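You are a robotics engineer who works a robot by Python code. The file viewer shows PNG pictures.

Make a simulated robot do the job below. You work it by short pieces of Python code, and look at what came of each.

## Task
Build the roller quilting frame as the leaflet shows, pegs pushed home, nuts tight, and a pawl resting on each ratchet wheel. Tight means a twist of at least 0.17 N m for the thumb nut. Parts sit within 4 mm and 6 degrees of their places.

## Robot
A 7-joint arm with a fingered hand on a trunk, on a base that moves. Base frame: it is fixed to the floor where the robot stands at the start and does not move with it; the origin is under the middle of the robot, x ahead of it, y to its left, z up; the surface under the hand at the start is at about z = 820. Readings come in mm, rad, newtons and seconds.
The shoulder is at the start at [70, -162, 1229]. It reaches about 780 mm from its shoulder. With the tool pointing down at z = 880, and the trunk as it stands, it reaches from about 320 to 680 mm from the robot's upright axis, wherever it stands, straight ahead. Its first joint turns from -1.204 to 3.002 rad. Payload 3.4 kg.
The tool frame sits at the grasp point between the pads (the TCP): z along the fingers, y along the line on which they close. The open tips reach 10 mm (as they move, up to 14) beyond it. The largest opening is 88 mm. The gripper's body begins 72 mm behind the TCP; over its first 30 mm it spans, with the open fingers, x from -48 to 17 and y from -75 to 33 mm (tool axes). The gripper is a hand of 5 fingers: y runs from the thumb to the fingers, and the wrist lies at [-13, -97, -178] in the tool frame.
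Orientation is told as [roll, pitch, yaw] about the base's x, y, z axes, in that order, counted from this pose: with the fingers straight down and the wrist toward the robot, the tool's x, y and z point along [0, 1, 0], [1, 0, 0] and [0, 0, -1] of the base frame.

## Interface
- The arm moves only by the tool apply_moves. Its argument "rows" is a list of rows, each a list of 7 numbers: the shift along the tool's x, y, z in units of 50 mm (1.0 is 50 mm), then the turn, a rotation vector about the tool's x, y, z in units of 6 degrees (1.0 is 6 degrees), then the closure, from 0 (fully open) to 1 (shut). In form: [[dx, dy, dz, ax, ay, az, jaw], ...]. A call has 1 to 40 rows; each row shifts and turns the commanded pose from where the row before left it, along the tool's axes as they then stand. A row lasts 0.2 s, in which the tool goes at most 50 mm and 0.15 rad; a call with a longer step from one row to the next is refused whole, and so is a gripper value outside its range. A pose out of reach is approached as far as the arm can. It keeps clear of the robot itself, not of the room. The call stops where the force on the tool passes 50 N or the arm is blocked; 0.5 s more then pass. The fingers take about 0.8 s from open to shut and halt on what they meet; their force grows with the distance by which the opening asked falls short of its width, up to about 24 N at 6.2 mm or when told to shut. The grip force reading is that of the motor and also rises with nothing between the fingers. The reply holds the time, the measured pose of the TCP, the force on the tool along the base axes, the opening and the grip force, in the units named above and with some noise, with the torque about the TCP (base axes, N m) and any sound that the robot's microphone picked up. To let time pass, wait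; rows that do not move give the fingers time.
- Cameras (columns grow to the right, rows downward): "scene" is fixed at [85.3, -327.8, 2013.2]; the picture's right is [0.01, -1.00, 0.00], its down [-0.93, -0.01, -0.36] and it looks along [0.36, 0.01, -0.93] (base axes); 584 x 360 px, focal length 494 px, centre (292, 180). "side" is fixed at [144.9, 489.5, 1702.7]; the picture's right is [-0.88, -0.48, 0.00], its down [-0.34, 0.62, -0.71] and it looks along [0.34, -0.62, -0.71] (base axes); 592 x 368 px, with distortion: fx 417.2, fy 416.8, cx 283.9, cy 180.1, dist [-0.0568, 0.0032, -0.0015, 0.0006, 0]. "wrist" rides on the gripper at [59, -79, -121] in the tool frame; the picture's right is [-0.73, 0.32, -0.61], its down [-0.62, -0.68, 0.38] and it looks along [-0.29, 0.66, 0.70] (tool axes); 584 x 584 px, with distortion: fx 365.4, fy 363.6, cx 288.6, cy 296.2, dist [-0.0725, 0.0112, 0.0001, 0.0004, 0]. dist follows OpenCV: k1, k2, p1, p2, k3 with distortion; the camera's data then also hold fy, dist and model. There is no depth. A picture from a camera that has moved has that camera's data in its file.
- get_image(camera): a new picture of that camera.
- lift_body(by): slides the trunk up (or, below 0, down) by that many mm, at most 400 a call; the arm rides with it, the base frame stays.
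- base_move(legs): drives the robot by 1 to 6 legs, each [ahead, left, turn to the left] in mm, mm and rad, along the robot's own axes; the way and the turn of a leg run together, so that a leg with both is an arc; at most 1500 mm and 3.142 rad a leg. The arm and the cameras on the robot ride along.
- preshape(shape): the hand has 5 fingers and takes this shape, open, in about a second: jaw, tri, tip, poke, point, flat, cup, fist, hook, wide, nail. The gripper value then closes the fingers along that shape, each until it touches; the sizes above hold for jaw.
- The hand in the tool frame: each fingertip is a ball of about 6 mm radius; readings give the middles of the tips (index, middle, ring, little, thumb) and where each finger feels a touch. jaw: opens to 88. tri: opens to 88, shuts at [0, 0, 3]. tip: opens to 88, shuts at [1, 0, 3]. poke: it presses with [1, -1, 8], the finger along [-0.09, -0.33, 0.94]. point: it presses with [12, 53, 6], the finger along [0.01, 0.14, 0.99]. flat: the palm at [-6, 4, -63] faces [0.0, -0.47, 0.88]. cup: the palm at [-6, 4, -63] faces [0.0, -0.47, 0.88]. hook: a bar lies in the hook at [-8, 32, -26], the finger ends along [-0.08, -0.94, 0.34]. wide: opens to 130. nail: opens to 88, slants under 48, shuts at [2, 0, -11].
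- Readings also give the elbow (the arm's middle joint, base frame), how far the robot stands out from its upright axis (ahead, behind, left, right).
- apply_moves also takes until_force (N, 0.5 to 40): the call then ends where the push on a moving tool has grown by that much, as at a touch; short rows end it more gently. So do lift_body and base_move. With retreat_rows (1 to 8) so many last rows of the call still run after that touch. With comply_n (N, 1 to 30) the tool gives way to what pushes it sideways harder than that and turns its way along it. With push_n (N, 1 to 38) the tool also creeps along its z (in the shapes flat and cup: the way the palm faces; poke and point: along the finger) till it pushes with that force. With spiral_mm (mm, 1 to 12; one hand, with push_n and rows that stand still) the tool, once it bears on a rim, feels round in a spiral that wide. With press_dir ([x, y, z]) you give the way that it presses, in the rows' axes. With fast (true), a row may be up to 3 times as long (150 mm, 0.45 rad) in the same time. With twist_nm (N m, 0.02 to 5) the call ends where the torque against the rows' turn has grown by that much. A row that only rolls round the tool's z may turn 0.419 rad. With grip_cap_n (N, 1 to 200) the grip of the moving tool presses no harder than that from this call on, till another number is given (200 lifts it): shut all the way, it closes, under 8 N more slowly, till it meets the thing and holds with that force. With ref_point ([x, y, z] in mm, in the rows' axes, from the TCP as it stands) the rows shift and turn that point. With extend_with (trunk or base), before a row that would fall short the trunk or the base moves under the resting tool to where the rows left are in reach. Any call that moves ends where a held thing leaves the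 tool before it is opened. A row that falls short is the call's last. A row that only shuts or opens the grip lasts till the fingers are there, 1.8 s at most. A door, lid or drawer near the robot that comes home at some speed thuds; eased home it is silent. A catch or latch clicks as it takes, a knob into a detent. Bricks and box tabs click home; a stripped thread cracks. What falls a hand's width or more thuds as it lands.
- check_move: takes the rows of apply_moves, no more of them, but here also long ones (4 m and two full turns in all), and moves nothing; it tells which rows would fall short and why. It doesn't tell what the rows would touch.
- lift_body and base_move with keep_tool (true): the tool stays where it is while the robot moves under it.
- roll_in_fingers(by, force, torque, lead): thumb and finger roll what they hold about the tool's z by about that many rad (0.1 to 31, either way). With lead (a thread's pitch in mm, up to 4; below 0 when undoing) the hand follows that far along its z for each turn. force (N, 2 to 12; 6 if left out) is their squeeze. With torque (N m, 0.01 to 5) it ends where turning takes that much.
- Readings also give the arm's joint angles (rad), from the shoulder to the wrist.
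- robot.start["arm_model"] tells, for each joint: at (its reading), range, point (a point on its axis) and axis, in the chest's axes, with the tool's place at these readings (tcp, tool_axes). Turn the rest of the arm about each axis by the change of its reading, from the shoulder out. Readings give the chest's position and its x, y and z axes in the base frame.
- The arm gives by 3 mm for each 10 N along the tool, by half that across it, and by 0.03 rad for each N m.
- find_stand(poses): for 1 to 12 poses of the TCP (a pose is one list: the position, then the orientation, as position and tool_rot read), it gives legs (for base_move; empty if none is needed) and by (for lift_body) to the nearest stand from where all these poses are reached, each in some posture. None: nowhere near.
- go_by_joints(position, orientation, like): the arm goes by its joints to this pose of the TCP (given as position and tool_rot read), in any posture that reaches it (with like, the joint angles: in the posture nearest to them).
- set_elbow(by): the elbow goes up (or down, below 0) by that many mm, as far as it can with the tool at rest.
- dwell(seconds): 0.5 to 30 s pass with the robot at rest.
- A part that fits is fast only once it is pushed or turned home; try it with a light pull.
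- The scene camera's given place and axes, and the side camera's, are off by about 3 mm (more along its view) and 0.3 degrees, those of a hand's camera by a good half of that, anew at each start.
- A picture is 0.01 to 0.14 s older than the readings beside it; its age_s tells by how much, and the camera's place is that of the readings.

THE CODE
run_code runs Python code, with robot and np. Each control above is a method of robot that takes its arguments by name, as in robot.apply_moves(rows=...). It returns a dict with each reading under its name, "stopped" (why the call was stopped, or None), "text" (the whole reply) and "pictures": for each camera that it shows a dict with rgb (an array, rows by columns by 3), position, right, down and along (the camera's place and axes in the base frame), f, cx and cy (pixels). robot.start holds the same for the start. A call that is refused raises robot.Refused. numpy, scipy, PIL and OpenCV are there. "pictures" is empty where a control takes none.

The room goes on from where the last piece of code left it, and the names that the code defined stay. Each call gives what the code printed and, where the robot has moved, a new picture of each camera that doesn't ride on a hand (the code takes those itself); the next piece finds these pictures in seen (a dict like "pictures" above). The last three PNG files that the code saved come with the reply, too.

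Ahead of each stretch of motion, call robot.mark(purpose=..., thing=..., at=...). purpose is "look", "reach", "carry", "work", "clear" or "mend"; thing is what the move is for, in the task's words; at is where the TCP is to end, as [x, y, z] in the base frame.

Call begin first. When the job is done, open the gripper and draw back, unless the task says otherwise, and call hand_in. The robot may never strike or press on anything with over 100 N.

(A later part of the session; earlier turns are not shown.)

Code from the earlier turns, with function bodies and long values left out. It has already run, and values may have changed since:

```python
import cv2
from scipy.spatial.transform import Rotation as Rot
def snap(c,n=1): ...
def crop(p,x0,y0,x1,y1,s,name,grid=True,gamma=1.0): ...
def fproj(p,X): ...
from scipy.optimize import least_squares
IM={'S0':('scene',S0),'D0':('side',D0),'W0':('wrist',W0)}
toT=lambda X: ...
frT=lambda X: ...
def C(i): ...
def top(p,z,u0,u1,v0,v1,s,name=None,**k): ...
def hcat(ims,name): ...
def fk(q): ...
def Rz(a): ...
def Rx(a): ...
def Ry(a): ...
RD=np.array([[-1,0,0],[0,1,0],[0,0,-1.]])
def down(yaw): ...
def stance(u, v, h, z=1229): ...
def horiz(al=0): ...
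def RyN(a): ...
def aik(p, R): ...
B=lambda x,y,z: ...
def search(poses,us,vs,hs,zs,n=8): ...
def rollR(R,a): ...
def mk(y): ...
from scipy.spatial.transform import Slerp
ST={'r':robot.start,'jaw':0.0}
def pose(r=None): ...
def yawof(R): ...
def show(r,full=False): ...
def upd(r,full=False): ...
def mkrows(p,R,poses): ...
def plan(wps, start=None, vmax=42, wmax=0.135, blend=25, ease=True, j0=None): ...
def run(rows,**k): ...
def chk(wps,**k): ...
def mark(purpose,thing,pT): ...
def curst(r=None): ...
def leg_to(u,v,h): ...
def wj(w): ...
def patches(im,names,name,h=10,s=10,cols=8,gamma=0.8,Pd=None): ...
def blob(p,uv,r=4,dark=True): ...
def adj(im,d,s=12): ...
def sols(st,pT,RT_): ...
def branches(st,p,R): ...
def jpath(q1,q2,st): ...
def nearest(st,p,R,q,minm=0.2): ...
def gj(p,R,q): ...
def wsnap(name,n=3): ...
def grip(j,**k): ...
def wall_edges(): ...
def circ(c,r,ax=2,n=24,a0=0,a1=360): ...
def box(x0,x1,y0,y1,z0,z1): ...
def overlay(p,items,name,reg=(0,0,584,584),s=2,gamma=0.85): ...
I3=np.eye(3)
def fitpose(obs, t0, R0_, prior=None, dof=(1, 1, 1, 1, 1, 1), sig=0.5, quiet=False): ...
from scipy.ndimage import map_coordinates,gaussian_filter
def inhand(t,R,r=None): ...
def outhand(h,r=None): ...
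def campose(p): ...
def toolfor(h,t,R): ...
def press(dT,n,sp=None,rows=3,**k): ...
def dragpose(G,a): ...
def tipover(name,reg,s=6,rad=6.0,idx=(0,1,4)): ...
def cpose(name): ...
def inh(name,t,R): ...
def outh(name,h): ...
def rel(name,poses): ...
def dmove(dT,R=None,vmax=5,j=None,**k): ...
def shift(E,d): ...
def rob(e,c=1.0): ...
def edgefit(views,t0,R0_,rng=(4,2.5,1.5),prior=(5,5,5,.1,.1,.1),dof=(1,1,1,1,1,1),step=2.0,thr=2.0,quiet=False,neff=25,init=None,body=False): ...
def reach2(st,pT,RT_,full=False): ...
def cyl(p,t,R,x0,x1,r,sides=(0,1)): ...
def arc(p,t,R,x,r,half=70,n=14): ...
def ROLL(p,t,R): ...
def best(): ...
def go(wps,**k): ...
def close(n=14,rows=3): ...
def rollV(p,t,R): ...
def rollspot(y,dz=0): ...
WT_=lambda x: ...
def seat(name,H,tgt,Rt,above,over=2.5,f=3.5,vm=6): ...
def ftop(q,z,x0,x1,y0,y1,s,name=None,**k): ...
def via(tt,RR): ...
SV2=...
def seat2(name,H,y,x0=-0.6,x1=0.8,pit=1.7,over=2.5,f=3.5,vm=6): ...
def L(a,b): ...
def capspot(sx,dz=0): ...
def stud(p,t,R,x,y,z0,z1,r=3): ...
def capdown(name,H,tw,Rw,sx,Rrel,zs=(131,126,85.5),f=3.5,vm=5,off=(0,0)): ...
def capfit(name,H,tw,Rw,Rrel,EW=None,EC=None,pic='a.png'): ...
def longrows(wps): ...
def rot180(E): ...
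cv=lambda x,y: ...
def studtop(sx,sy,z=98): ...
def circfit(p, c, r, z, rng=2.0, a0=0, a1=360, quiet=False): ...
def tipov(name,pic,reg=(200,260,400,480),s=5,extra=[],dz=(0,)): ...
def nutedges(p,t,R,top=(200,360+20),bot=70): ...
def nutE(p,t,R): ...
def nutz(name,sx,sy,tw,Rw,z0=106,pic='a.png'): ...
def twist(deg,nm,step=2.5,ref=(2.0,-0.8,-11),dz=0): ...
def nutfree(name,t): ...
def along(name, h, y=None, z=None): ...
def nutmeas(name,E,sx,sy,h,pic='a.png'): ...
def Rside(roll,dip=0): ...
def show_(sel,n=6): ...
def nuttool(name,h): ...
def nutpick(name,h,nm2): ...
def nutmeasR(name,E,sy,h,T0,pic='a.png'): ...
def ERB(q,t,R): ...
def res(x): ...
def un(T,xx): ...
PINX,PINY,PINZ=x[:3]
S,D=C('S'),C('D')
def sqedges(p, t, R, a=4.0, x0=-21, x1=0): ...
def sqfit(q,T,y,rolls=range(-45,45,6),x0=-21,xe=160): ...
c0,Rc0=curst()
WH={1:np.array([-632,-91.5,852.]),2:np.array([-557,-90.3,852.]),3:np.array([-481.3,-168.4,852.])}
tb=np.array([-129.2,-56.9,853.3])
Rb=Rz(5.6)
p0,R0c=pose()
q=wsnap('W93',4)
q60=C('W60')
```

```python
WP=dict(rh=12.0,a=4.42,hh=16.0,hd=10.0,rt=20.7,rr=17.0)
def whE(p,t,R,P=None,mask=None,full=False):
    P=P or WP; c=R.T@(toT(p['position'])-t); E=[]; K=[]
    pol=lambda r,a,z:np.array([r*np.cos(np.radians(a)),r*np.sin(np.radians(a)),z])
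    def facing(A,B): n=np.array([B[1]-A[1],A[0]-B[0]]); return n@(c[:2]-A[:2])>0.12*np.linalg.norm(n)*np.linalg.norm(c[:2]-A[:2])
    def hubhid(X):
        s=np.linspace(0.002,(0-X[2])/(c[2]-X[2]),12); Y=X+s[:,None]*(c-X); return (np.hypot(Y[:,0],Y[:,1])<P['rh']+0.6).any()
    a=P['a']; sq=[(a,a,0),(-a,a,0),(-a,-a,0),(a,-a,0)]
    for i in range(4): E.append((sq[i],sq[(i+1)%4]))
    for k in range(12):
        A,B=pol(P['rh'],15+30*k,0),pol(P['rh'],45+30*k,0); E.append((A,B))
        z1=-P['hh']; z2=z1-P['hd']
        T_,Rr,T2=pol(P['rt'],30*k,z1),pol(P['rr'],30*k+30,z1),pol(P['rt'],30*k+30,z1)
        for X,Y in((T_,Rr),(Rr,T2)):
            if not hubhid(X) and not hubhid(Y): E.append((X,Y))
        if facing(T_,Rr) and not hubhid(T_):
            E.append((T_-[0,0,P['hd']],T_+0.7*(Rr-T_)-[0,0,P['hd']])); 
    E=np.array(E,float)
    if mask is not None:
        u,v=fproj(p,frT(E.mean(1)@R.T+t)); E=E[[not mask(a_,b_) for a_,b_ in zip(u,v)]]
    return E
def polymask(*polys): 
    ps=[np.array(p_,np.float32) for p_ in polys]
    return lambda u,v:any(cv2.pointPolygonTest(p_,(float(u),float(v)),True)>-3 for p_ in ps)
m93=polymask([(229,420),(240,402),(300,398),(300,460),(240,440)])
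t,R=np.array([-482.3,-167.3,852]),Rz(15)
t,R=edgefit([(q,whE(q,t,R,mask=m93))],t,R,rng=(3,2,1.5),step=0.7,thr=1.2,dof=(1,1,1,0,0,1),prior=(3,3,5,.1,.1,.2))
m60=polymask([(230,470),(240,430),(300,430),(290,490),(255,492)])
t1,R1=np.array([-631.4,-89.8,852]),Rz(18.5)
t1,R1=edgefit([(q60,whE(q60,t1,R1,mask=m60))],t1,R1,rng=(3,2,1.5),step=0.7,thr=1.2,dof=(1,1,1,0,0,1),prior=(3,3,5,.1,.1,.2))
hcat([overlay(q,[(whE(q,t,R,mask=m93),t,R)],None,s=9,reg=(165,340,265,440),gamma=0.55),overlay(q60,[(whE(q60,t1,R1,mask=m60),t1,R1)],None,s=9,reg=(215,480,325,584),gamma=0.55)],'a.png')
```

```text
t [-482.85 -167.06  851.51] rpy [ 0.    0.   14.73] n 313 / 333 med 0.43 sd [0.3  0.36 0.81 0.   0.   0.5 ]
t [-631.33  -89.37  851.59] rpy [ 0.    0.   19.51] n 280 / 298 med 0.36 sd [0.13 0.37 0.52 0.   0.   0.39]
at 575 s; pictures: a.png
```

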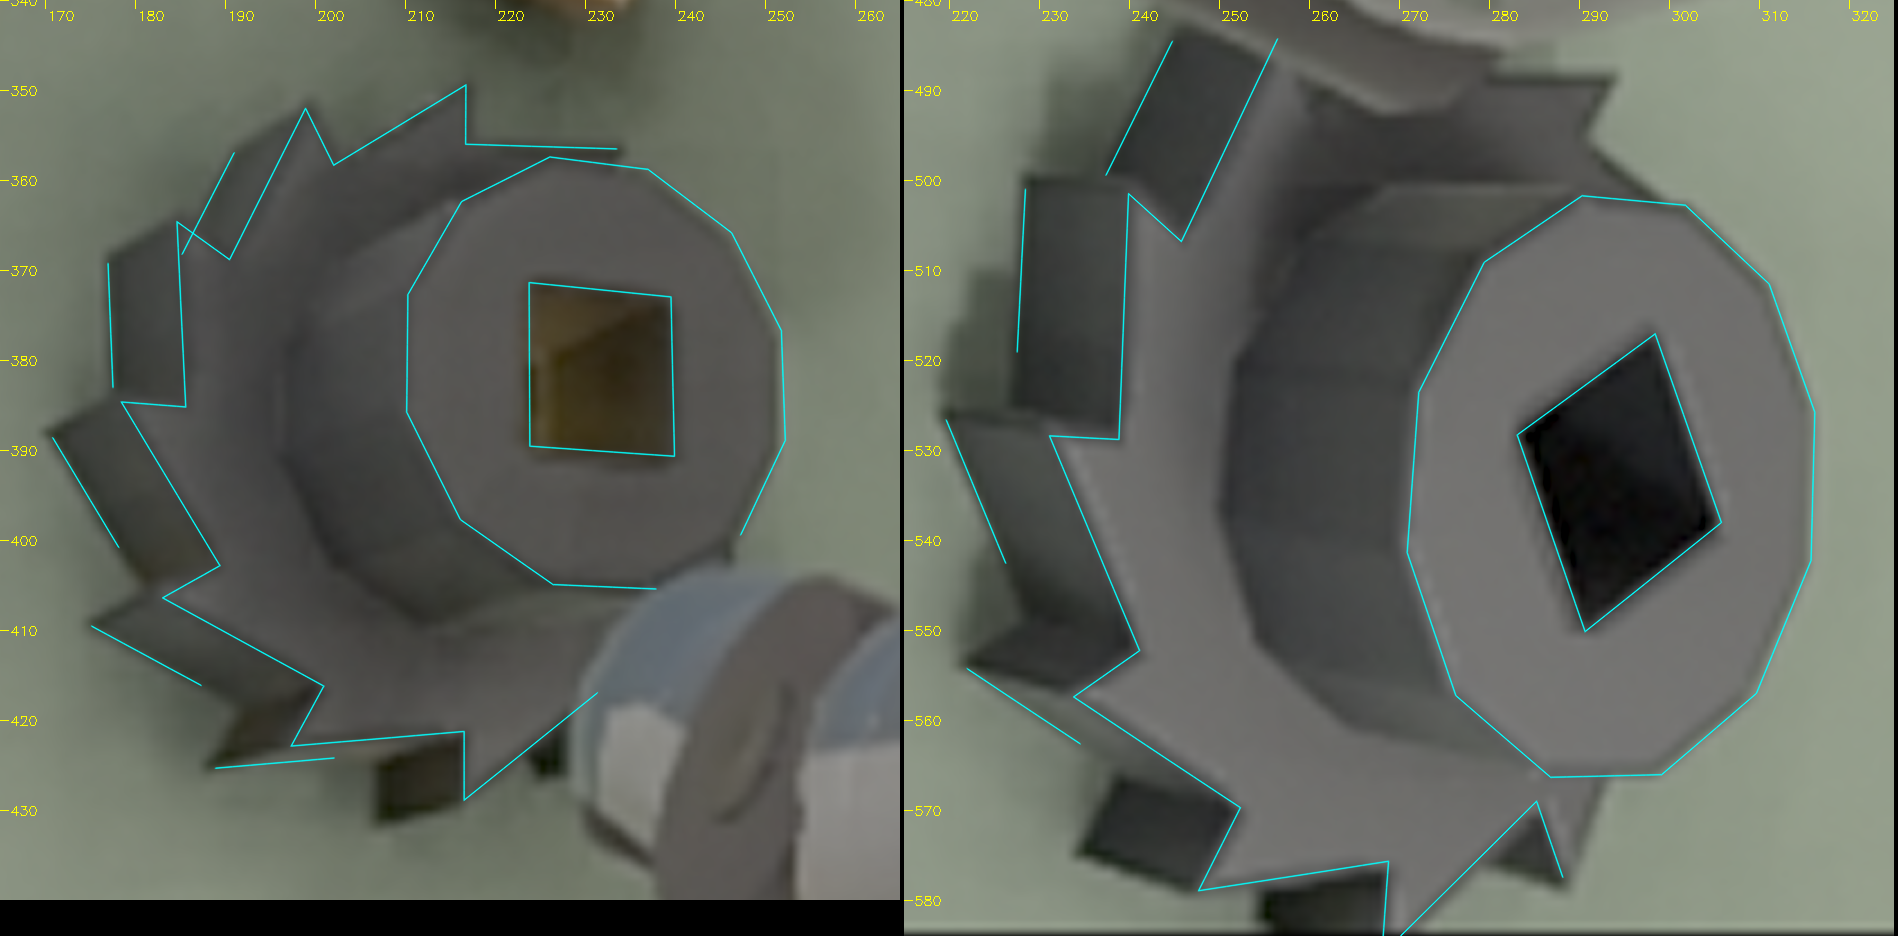

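```python
def edgepts(p,E,t,R,rg=1.8,thr=1.2,ns=(0.25,0.5,0.75)):
    img=np.sqrt(gaussian_filter(p['rgbf'],(0.6,0.6,0))+4)*16; ns=np.array(ns)
    Xs=(E[:,None,0]+ns[None,:,None]*(E[:,1]-E[:,0])[:,None]).reshape(-1,3); Ds=np.repeat(E[:,1]-E[:,0],len(ns),0); Ds/=np.linalg.norm(Ds,axis=1,keepdims=True)
    a=np.c_[fproj(p,frT(Xs@R.T+t))]; b=np.c_[fproj(p,frT((Xs+0.2*Ds)@R.T+t))]; d=b-a; d/=np.linalg.norm(d,axis=1,keepdims=True); nn=np.c_[-d[:,1],d[:,0]]
    ks=np.arange(-rg-0.5,rg+0.51,0.125); pr=0
    for o in(-1,0,1):
        G_=a[:,None]+ks[None,:,None]*nn[:,None]+o*d[:,None]; pr=pr+np.stack([map_coordinates(img[...,c],[G_[...,1],G_[...,0]],order=1,mode='nearest') for c in range(3)],-1)/3
    g=np.linalg.norm(pr[:,8:]-pr[:,:-8],axis=2); kk=ks[4:-4]; i=g.argmax(1); gm=g.max(1); ok=(gm>thr)&(i>0)&(i<len(kk)-1)&(a[:,1]<580)
    wv=np.clip(g-0.8*gm[:,None],0,None)*(np.abs(kk[None]-kk[i][:,None])<1.2); off=(wv*kk).sum(1)/(wv.sum(1)+1e-9)
    return a+off[:,None]*nn,nn,ok
keys=['rh','a','hh','hd','rr']; WP['rt']=21.0
VW=[[q,t,R,m93],[q60,t1,R1,m60]]
for it in range(3):
    D_=[]
    for p_,t_,R_,m_ in VW:
        E0=whE(p_,t_,R_,mask=m_); dE=[]
        for k in keys:
            P=dict(WP); P[k]+=1e-4; dE.append((whE(p_,t_,R_,P,mask=m_)-E0)/1e-4)
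        D_.append((E0,np.array(dE),*edgepts(p_,E0,t_,R_)))
    def res(x):
        o=[]
        for j,((p_,t_,R_,m_),(E0,dE,tg,nn,ok)) in enumerate(zip(VW,D_)):
            E=E0+np.tensordot(x[:5],dE,1); Xs=(E[:,None,0]+np.array([.25,.5,.75])[None,:,None]*(E[:,1]-E[:,0])[:,None]).reshape(-1,3); y=x[5+4*j:9+4*j]
            o.append((((np.c_[fproj(p_,frT(Xs@(Rz(y[3])@R_).T+t_+y[:3]))]-tg)*nn).sum(1))[ok])
        return np.concatenate(o)
    s_=least_squares(res,np.zeros(13),loss='cauchy',f_scale=0.3); x=s_.x
    for k,d_ in zip(keys,x[:5]): WP[k]+=d_
    for j in range(2): y=x[5+4*j:9+4*j]; VW[j][1]=VW[j][1]+y[:3]; VW[j][2]=Rz(y[3])@VW[j][2]
    print({k:round(v,2) for k,v in WP.items()},np.median(np.abs(s_.fun)).round(2),[(v[1],yawof(v[2]@RD)) for v in VW])
```

```text
{'rh': np.float64(12.04), 'a': np.float64(4.52), 'hh': np.float64(15.38), 'hd': np.float64(11.18), 'rt': 21.0, 'rr': np.float64(17.25)} 0.24 [(array([-483.4 , -166.3 ,  849.85]), np.float64(14.0443161957307)), (array([-631.22,  -88.9 ,  850.91]), np.float64(18.61227544451615))]
{'rh': np.float64(12.07), 'a': np.float64(4.54), 'hh': np.float64(15.48), 'hd': np.float64(11.26), 'rt': 21.0, 'rr': np.float64(17.31)} 0.24 [(array([-483.6 , -165.98,  849.26]), np.float64(14.0906950473819)), (array([-631.12,  -88.48,  850.38]), np.float64(18.704226640585414))]
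{'rh': np.float64(12.08), 'a': np.float64(4.54), 'hh': np.float64(15.49), 'hd': np.float64(11.27), 'rt': 21.0, 'rr': np.float64(17.32)} 0.24 [(array([-483.62, -165.95,  849.2 ]), np.float64(14.093157422826621)), (array([-631.09,  -88.4 ,  850.28]), np.float64(18.747423110669512))]
at 575 s; pictures: none, as the robot has not moved
```

```python
WP=dict(rh=11.94,a=4.49,hh=15.3,hd=11.1,rt=20.75,rr=17.1)
t,R=edgefit([(q,whE(q,t,R,mask=m93))],t,R,rng=(2,1.5),step=0.7,thr=1.2,dof=(1,1,1,0,0,1),prior=(3,3,1.5,.1,.1,.2))
def wheelpick(name,t,nm2,R,rot=0):
    h=inh(name,t,I3)[0]; print('in tool',h); d=h-np.array([0,0.4,-1.0])
    fr=[(0.6,0.2),(0.4,0.3),(0,0.25),(0,0.16),(0,0.09)]
    rows=[[float(d[0]*a/50),float(d[1]*a/50),float(d[2]*b/50),0,0,float(-rot*a/6),wj(36)] for a,b in fr]
    r=run(rows,until_force=3)
    q=wsnap(nm2,4); t2=outh(nm2,(np.array([0,0.4,-1.0]),I3))[0]
    return r,q,t2
r,q,t2=wheelpick('W93',t,'W94',R)
mO=polymask([(229,420),(240,402),(300,398),(300,460),(240,440)],[(296,400),(310,360),(350,322),(400,300),(450,450),(320,460)],[(264,318),(290,280),(330,300),(318,345),(290,347)])
t,R=edgefit([(q,whE(q,t2,R,mask=mO))],t2,R,rng=(5,3,1.5),step=0.7,thr=1.2,dof=(1,1,1,0,0,1),prior=(3,3,1.5,.1,.1,.2))
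print(inh('W94',t,R)[0])
_=overlay(q,[(whE(q,t,R,mask=mO),t,R)],'a.png',s=7,reg=(190,290,340,450),gamma=0.55)
```

```text
t [-482.86 -166.94  851.24] rpy [ 0.   0.  14.2] n 309 / 333 med 0.28 sd [0.24 0.28 0.64 0.   0.   0.47]
in tool [ 1.27 -0.61 34.86]
t 576.6 stop None | T [-481.65 -167.56  847.9 ] yaw 75.10 z [ 0. -0. -1.] | F [ 0.34  0.54 -0.1 ] M [-0.04  0.03 -0.02] w 36.1 g 0.0 q [ 0.94  0.38 -1.27  1.76  0.66 -1.16  0.6 ]
    joints allow a turn about the tool's z of: [2.094, -1.745]
t [-482.76 -166.53  850.27] rpy [ 0.    0.   15.07] n 251 / 271 med 0.38 sd [0.26 0.29 0.53 0.   0.   0.53]
[-0.38  0.52 -2.14]
at 577 s; pictures: scene, side, a.png
```

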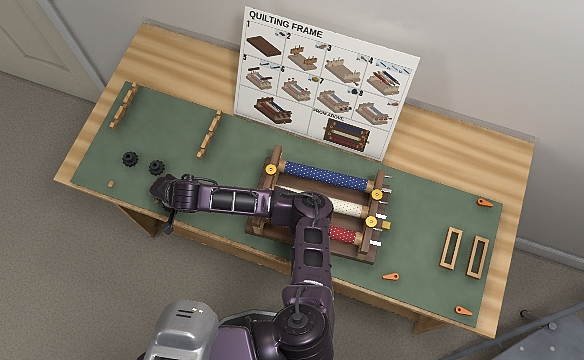

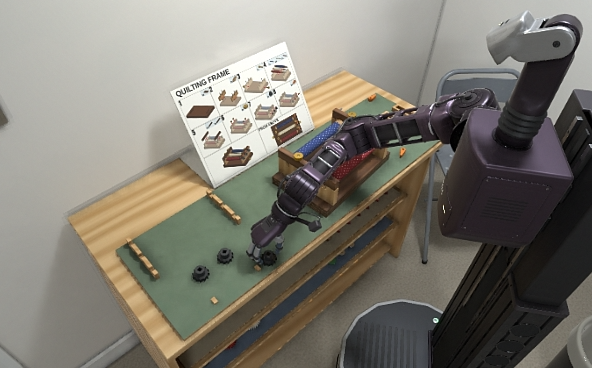

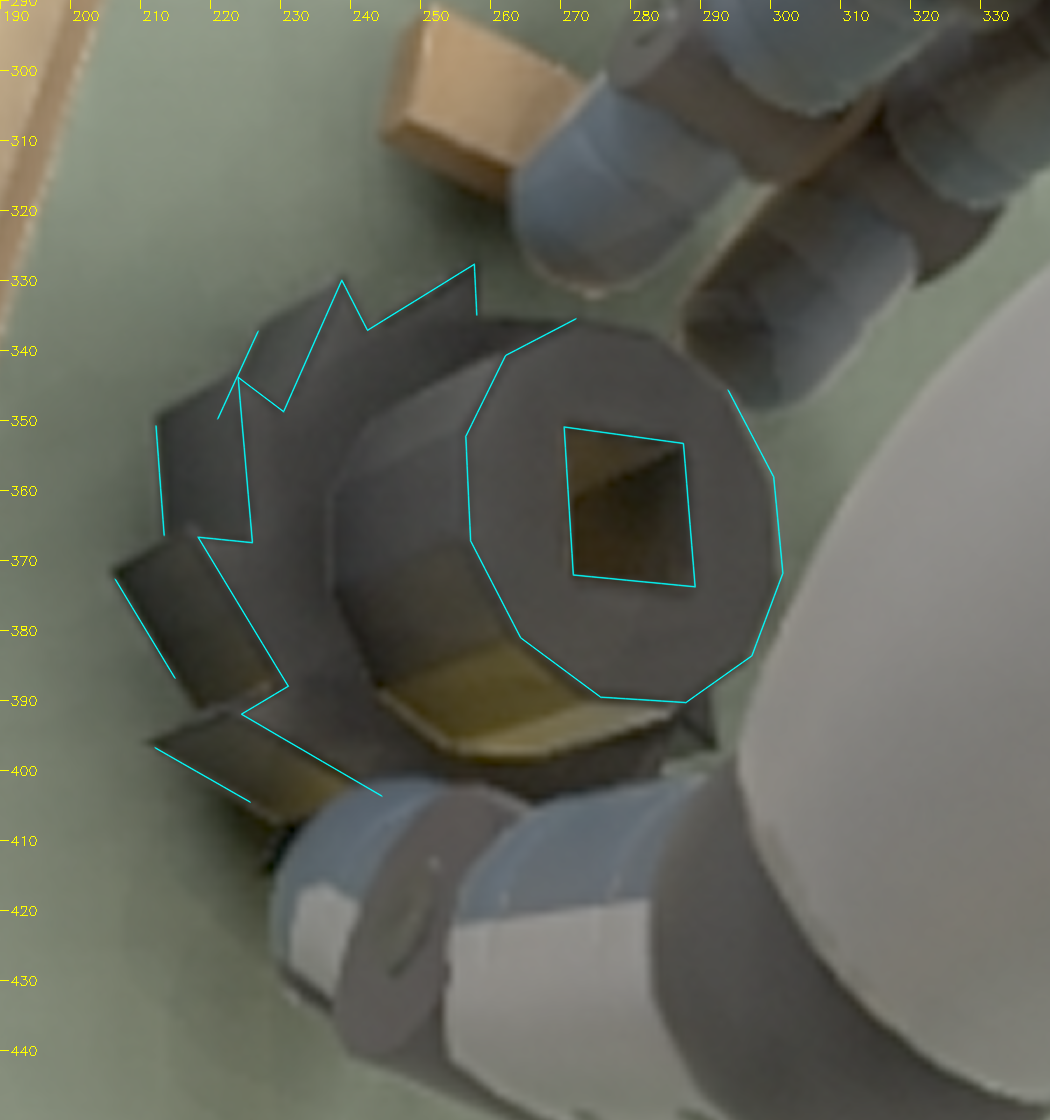

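```python
r=close(12)
q=wsnap('W95',4)
mC=polymask([(236,410),(246,388),(300,385),(300,450),(240,440)],[(296,400),(310,360),(350,322),(400,300),(450,450),(320,460)],[(262,330),(290,290),(330,300),(318,352),(296,350),(275,338)])
def whfit(name,t,R,prior=(2,2,1.0,.04,.04,.2),rng=(4,2.5,1.5),quiet=False,mask=None):
    q=C(name); mask=mask or mC
    t,R=edgefit([(q,whE(q,t,R,mask=mask))],t,R,rng=rng,step=0.7,thr=1.2,body=True,prior=prior,quiet=True)
    t,R=edgefit([(q,whE(q,t,R,mask=mask))],t,R,rng=(1.8,1.5),step=0.7,thr=1.2,body=True,prior=prior,quiet=quiet)
    H=inh(name,t,R)
    if not quiet: print('in hand',H[0],'axis',H[1][:,2],'ang %.1f'%(np.degrees(np.arctan2(H[1][1,0],H[1][0,0]))%90))
    return t,R,H
t,R,H=whfit('W95',t,R)
_=overlay(q,[(whE(q,t,R,mask=mC),t,R)],'a.png',s=7,reg=(190,290,340,450),gamma=0.55)
def whtarget(H,T,y,a,x,rho=28,z=51):
    best_=None
    for k in range(4):
        Rw=T[1]@Rx(a+90*k)@Ry(90); pT,RT_=toolfor(H,T[0]+T[1]@[x,y,z],Rw); e=np.linalg.norm(Rot.from_matrix(RT_.T@Rside(rho)).as_rotvec())
        if best_ is None or e<best_[0]: best_=(e,pT,RT_,Rw)
    return best_[1:]
pT,RT_,Rw=whtarget(H,(tb,Rb),66,3,221); print(pT,RT_[:,1],RT_[:,2])
p0,R0c=pose()
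def mid(Ra,Rb_,f): return Slerp([0,1],Rot.from_matrix(np.array([Ra,Rb_])))(f).as_matrix()
def whpath(p0,R0c,pT,RT_):
    return [(p0+[0,0,35],None,None),([p0[0]+60,p0[1]+15,975],mid(R0c,RT_,0.1),None),([-300,-110,1020],mid(R0c,RT_,0.35),None),([-20,(pT[1]-110)/2,1020],mid(R0c,RT_,0.85),None),(pT+[8,-5,75],RT_,None),(pT,None,None)]
w=whpath(p0,R0c,pT,RT_)
rows,ps=plan(w,vmax=42,blend=25); print(len(rows),robot.check_move(rows=rows)['text'][:400])
st=curst(); print([round(reach2(st,p,R_),2) for p,R_,_ in ps])
```

```text
t 578.1 stop None | T [-482.72 -167.51  848.6 ] yaw 75.10 z [ 0. -0. -1.] | F [0.05 1.08 1.4 ] M [ 0.   -0.03  0.02] w 20.7 g 12.0 q [ 0.95  0.38 -1.27  1.76  0.66 -1.16  0.6 ]
    mean force: [0.14, 0.13, 1.24]
    touch: [[6.1, 16.5, 10.0], [-9.7, 16.9, 9.3], -, -, [2.0, -23.4, 9.4]]
    joints allow a turn about the tool's z of: [2.094, -1.745]
[[7.5, 14.4, 4.1], [-7.2, 17.8, 2.3], [-20.9, -6.3, -50.2], [-30.0, -6.2, -54.7], [0.1, -20.2, 3.1]]
t [-480.41 -166.4   850.28] rpy [-0.56  0.7  14.94] n 232 / 249 med 0.32 sd [0.18 0.34 0.48 0.49 0.51 0.54]
in hand [-0.69 -0.37 -0.69] axis [-0.02 -0.01 -1.  ] ang 60.0
[ 83.54  30.91 904.74] [-0.1   0.89 -0.45] [-0.99 -0.11 -0.01]
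22 every row is in reach
fingertips at the last pose, as now bent (base frame): [[481.0, -616.0, 902.0], [477.0, -616.0, 889.0], [439.0, -662.0, 887.0], [433.0, -666.0, 879.0], [448.0, -610.0, 912.0]]
[np.float64(0.53), np.float64(0.57), np.float64(0.51), np.float64(0.42), np.float64(0.34), np.float64(0.29), np.float64(0.25), np.float64(0.23), np.float64(0.23), np.float64(0.25), np.float64(0.29), np.float64(0.34), np.float64(0.41), np.float64(0.42), np.float64(0.38), np.float64(0.33), np.float64(0.3), np.float64(0.27), np.float64(0.24), np.float64(0.21), np.float64(0.19), np.float64(0.19)]
at 578 s; pictures: scene, side, a.png
```

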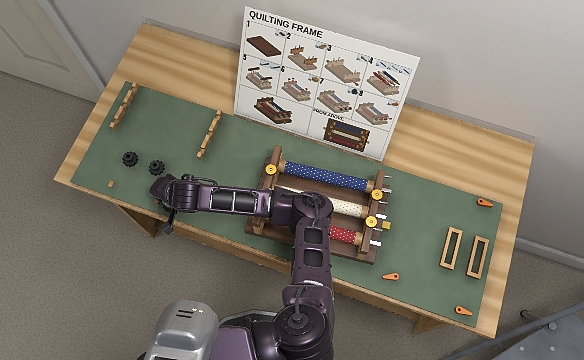

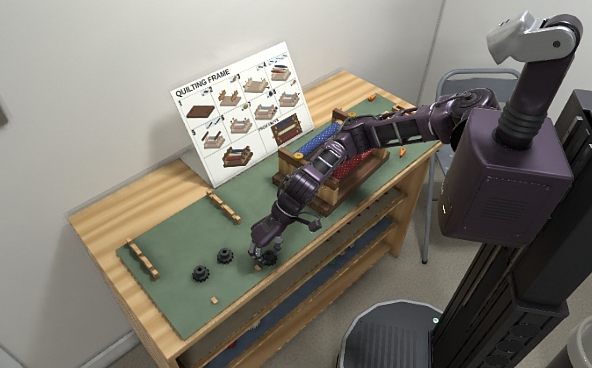

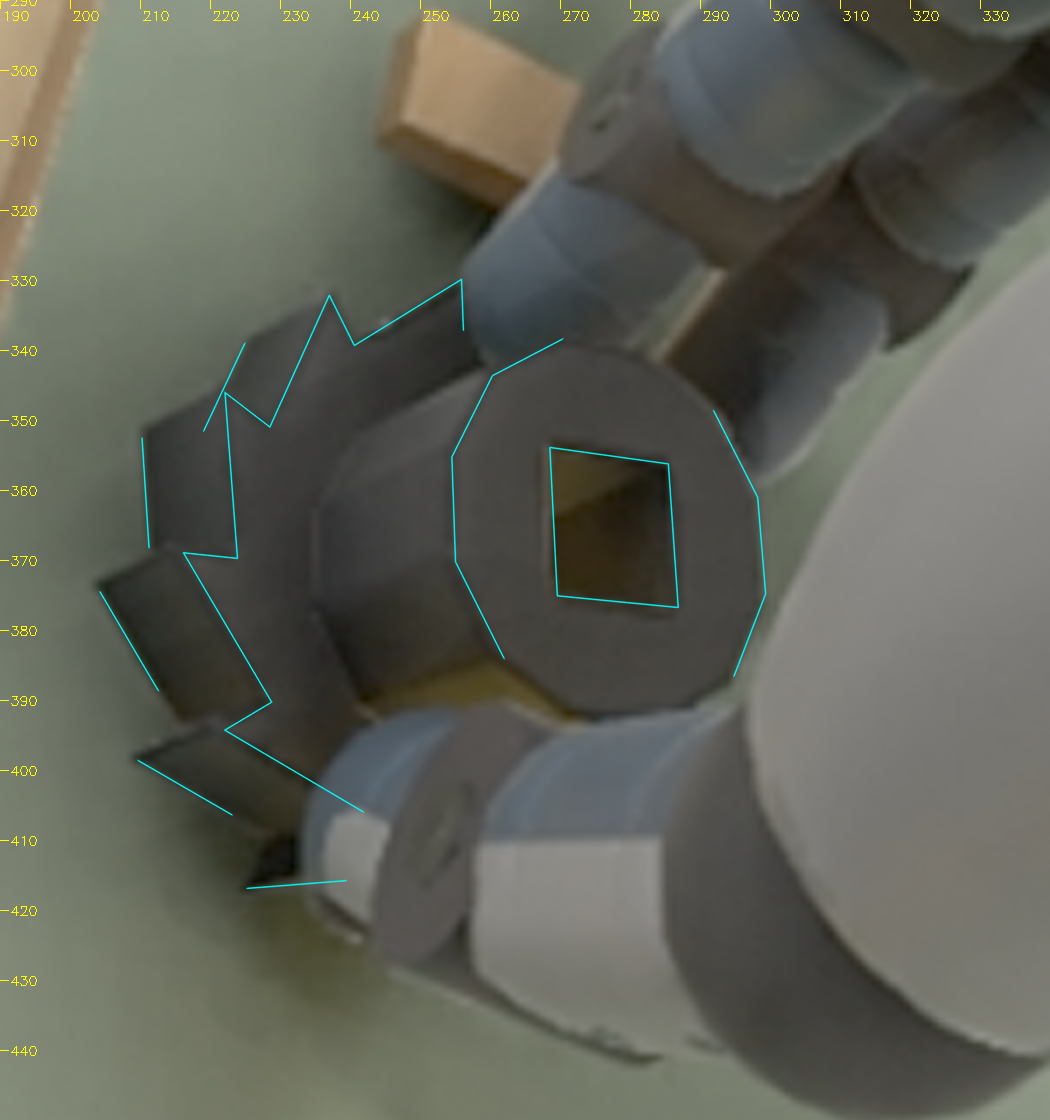

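```python
mark('mend','ratchet wheel',pose()[0]+[0,0,2.5])
r=run([[0,0,0,0,0,0,wj(28)],[0,-0.5/50,-2.6/50,0,0,0,wj(28)]])
r=close(12)
q=wsnap('W96',4)
t,R,H=whfit('W96',t,R)
_=overlay(q,[(whE(q,t,R,mask=mC),t,R)],'a.png',s=7,reg=(190,290,340,450),gamma=0.55)
```

```text
t 579.5 stop None | T [-480.57 -167.61  850.2 ] yaw 74.98 z [ 0. -0. -1.] | F [-0.1  0.6  0.5] M [0.   0.02 0.  ] w 26.4 g 0.0 q [ 0.95  0.38 -1.27  1.76  0.66 -1.17  0.6 ]
    joints allow a turn about the tool's z of: [2.094, -1.745]
t 580.9 stop None | T [-480.95 -167.74  850.4 ] yaw 75.04 z [ 0. -0. -1.] | F [-0.98 -0.23 -0.4 ] M [0.04 0.   0.  ] w 16.9 g 9.0 q [ 0.95  0.38 -1.27  1.76  0.66 -1.17  0.6 ]
    mean force: [0.17, 0.01, 0.03]
    touch: [[6.2, 11.6, 2.0], [-5.8, 9.6, 3.0], -, -, [-0.1, -10.6, 1.8]]
    joints allow a turn about the tool's z of: [2.094, -1.745]
[[7.0, 15.0, 2.5], [-8.1, 12.9, 3.3], [-19.5, -5.8, -51.4], [-30.0, -7.3, -55.7], [-0.3, -15.2, 2.0]]
t [-479.57 -164.89  848.81] rpy [-1.81  1.88 11.51] n 159 / 237 med 0.38 sd [0.23 0.39 0.56 0.6  0.58 0.62]
in hand [-3.91 -1.93  2.8 ] axis [-0.04 -0.02 -1.  ] ang 63.5
at 581 s; pictures: scene, side, a.png
```

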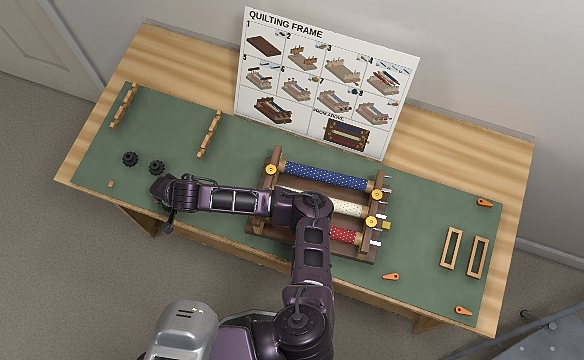

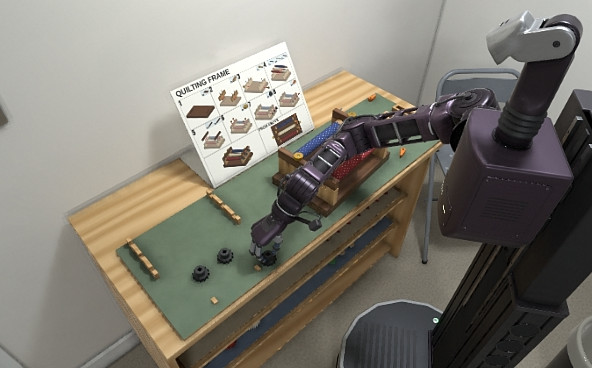

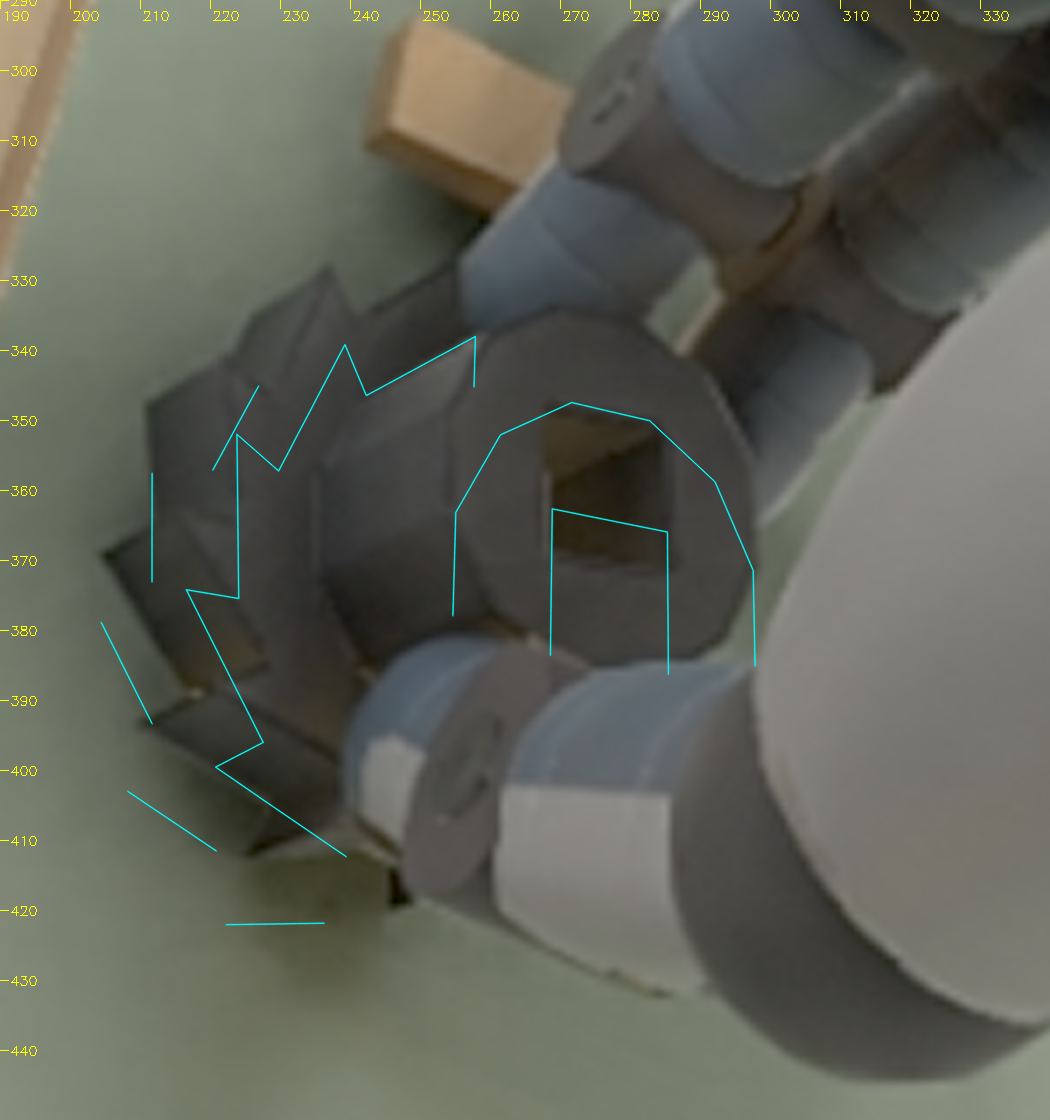

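```python
mC=polymask([(240,400),(248,381),(300,381),(300,450),(244,420)],[(296,400),(310,360),(350,322),(400,300),(450,450),(320,460)],[(258,326),(290,290),(330,300),(318,346),(298,352),(280,333)])
t,R=outh('W96',(np.array([0.4,2.0,1.0]),inh('W95',*outh('W95',H))[1] if 0 else down(75).T@Rz(15)))
t,R,H=whfit('W96',t,R)
_=overlay(q,[(whE(q,t,R,mask=mC),t,R)],'a.png',s=7,reg=(190,290,340,450),gamma=0.55)
assert abs(H[0][1]-2)<2
pT,RT_,Rw=whtarget(H,(tb,Rb),66,3,221)
p0,R0c=pose()
mark('carry','ratchet wheel',whtarget(H,(tb,Rb),66,3,161)[0])
r=go(whpath(p0,R0c,pT,RT_),vmax=42,blend=25)
print(r['fingertips'])
q=wsnap('W97',4)
t,R=outh('W97',H)
def SQ(y,a): return shift(box(-25,0,-4,4,-4,4)@Rx(a).T,(160,y,51))
def PIN(k): return np.vstack([circ((PINX,PINY+66*k,PINZ),2.2,0,12),circ((133,PINY+66*k,PINZ),3,0,12)])
SIDE=np.vstack([box(117,133,-100,100,60,88),box(117,133,-100,100,0,60),L((160,-100,0),(160,100,0))]+[SQ(y,a) for y,a in((-66,13),(0,17),(66,3))]+[PIN(k) for k in(-1,0,1)])
_=overlay(q,[(whE(q,t,R,mask=mC),t,R),(SIDE,tb,Rb,(255,255,0))],'b.png',s=2.6)
```

```text
t [-485.   -168.01  851.51] rpy [ 0.63 -1.37 14.56] n 223 / 241 med 0.24 sd [0.21 0.33 0.5  0.48 0.5  0.61]
in hand [0.52 2.5  0.09] axis [ 0.02  0.01 -1.  ] ang 60.5
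t 585.9 stop None | T [ 85.01  26.   903.8 ] yaw 4.79 z [-1.   -0.07  0.02] | F [-0.21 -0.6  -0.4 ] M [ 0.01  0.   -0.03] w 15.5 g 11.9 q [ 2.63  2.24 -2.47  1.04  2.41 -1.25  0.22]
    touch: [[6.0, 12.0, 3.0], [-5.5, 10.7, 2.8], -, -, [0.7, -10.8, 2.8]]
    joints allow a turn about the tool's z of: [0.524, -0.524]
[[7.0, 15.0, 2.5], [-8.1, 12.9, 3.3], [-21.1, -4.2, -55.1], [-30.9, -4.4, -59.5], [-0.1, -14.1, 3.2]]
at 586 s; pictures: scene, side, a.png, b.png
```

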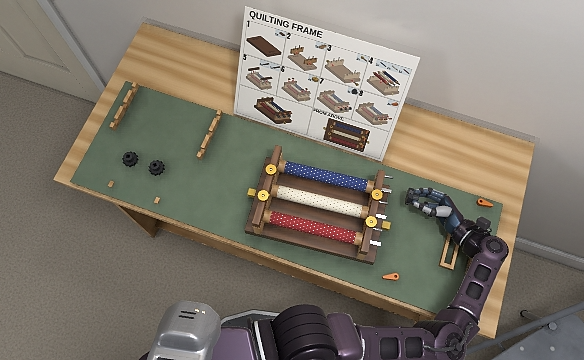

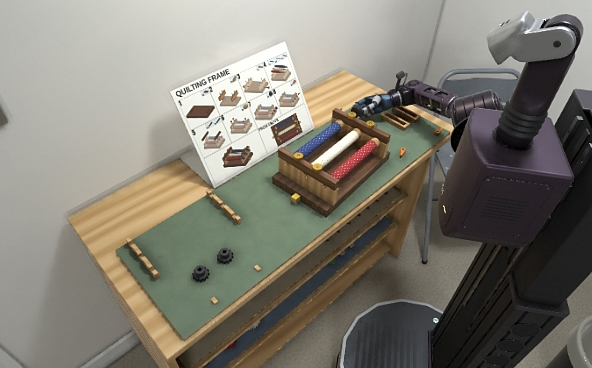

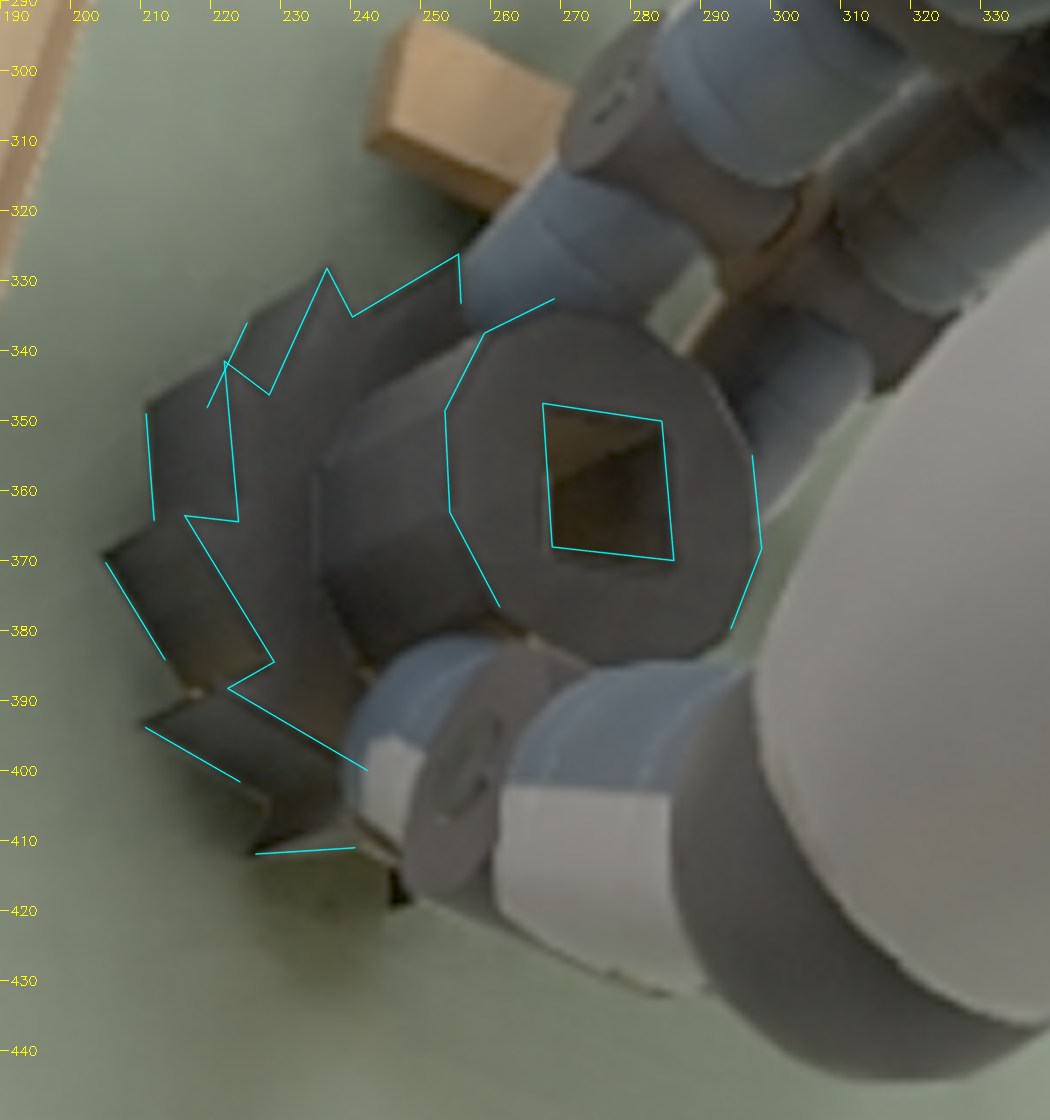

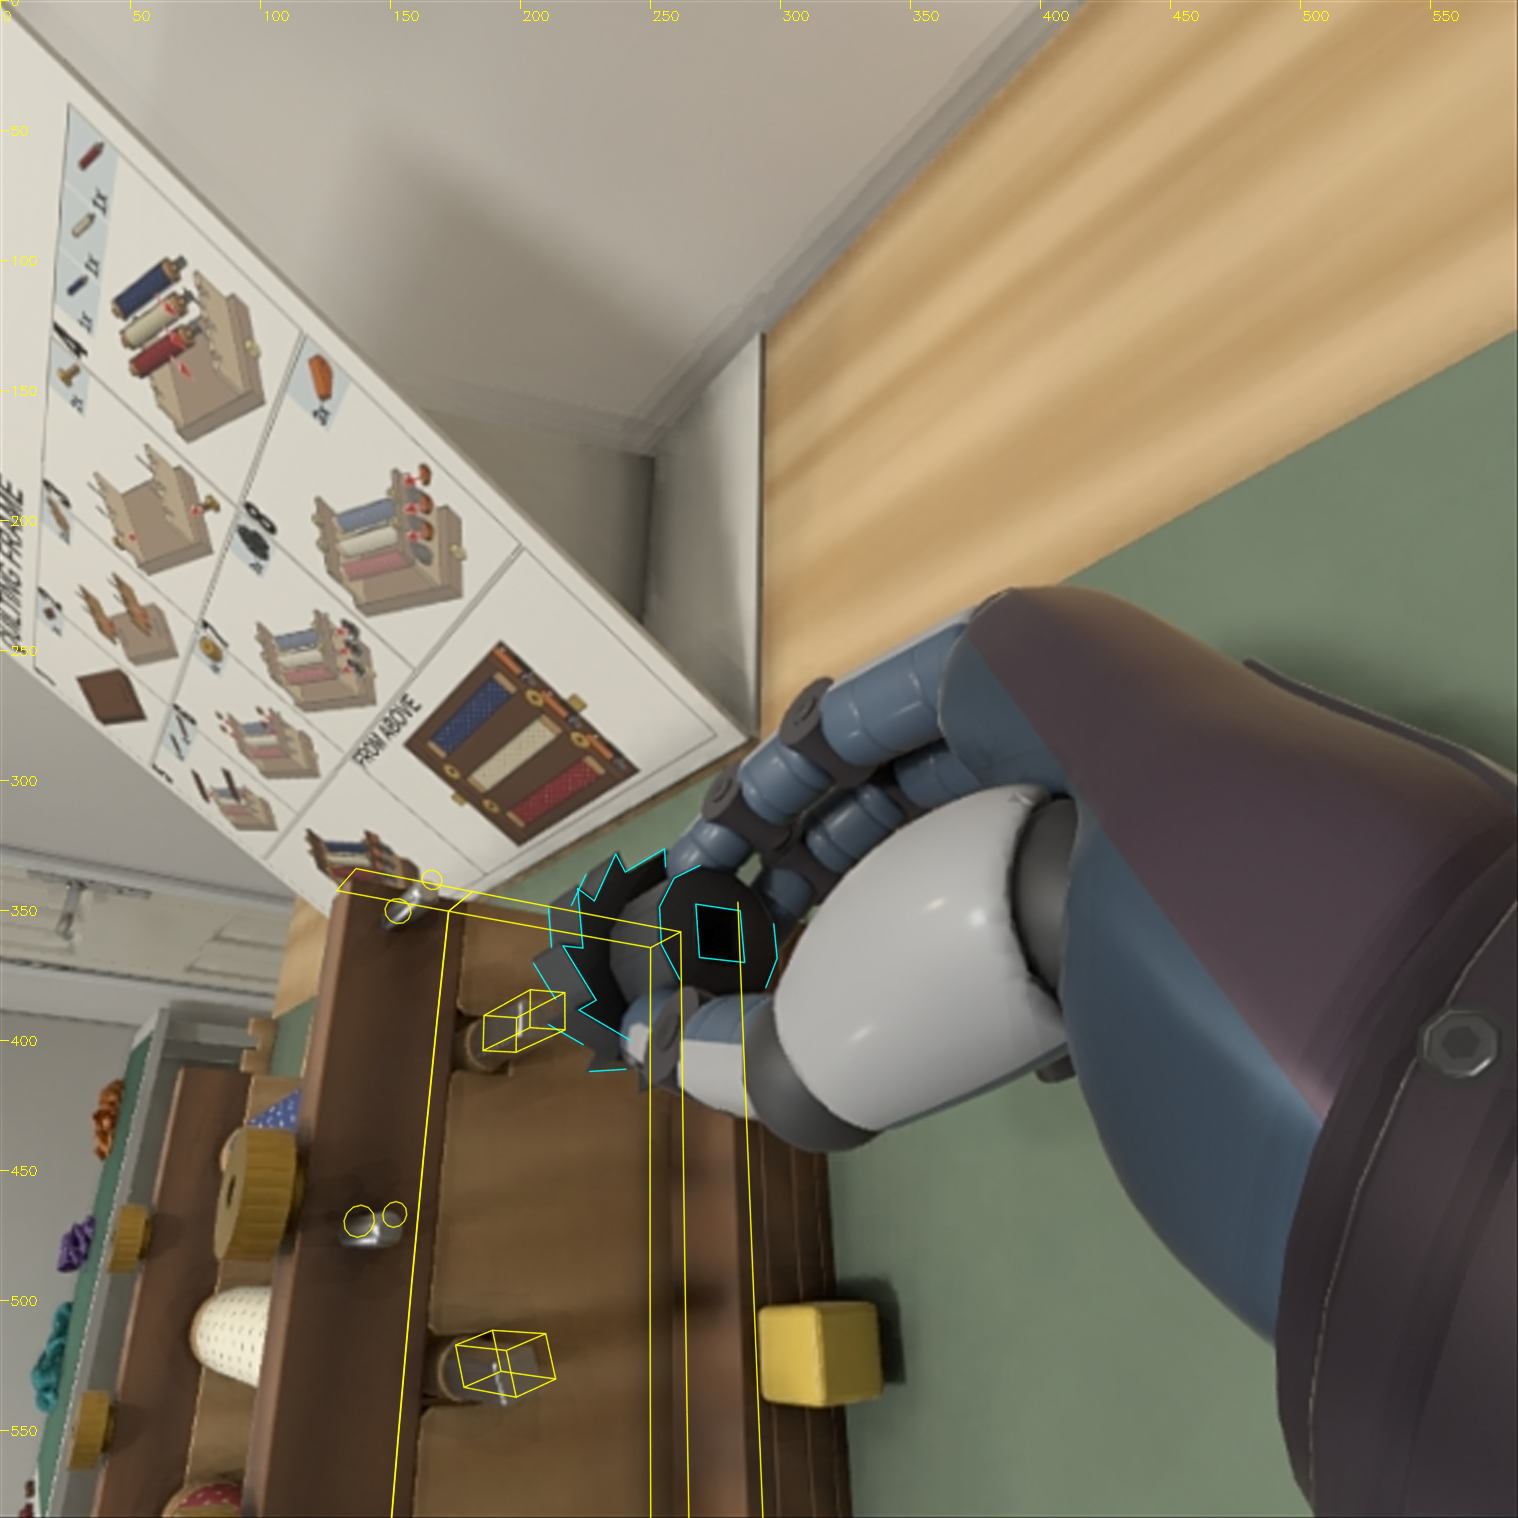

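```python
crop(q,110,320,310,584,7,'a.png',gamma=0.6)
IM['S']=('scene',snap('scene',8)); IM['D']=('side',snap('side',8)); S,D=C('S'),C('D')
ftop(S,51,110,280,-100,120,7,'b.png',gamma=0.7);
```

```text
at 586 s; pictures: a.png, b.png
```

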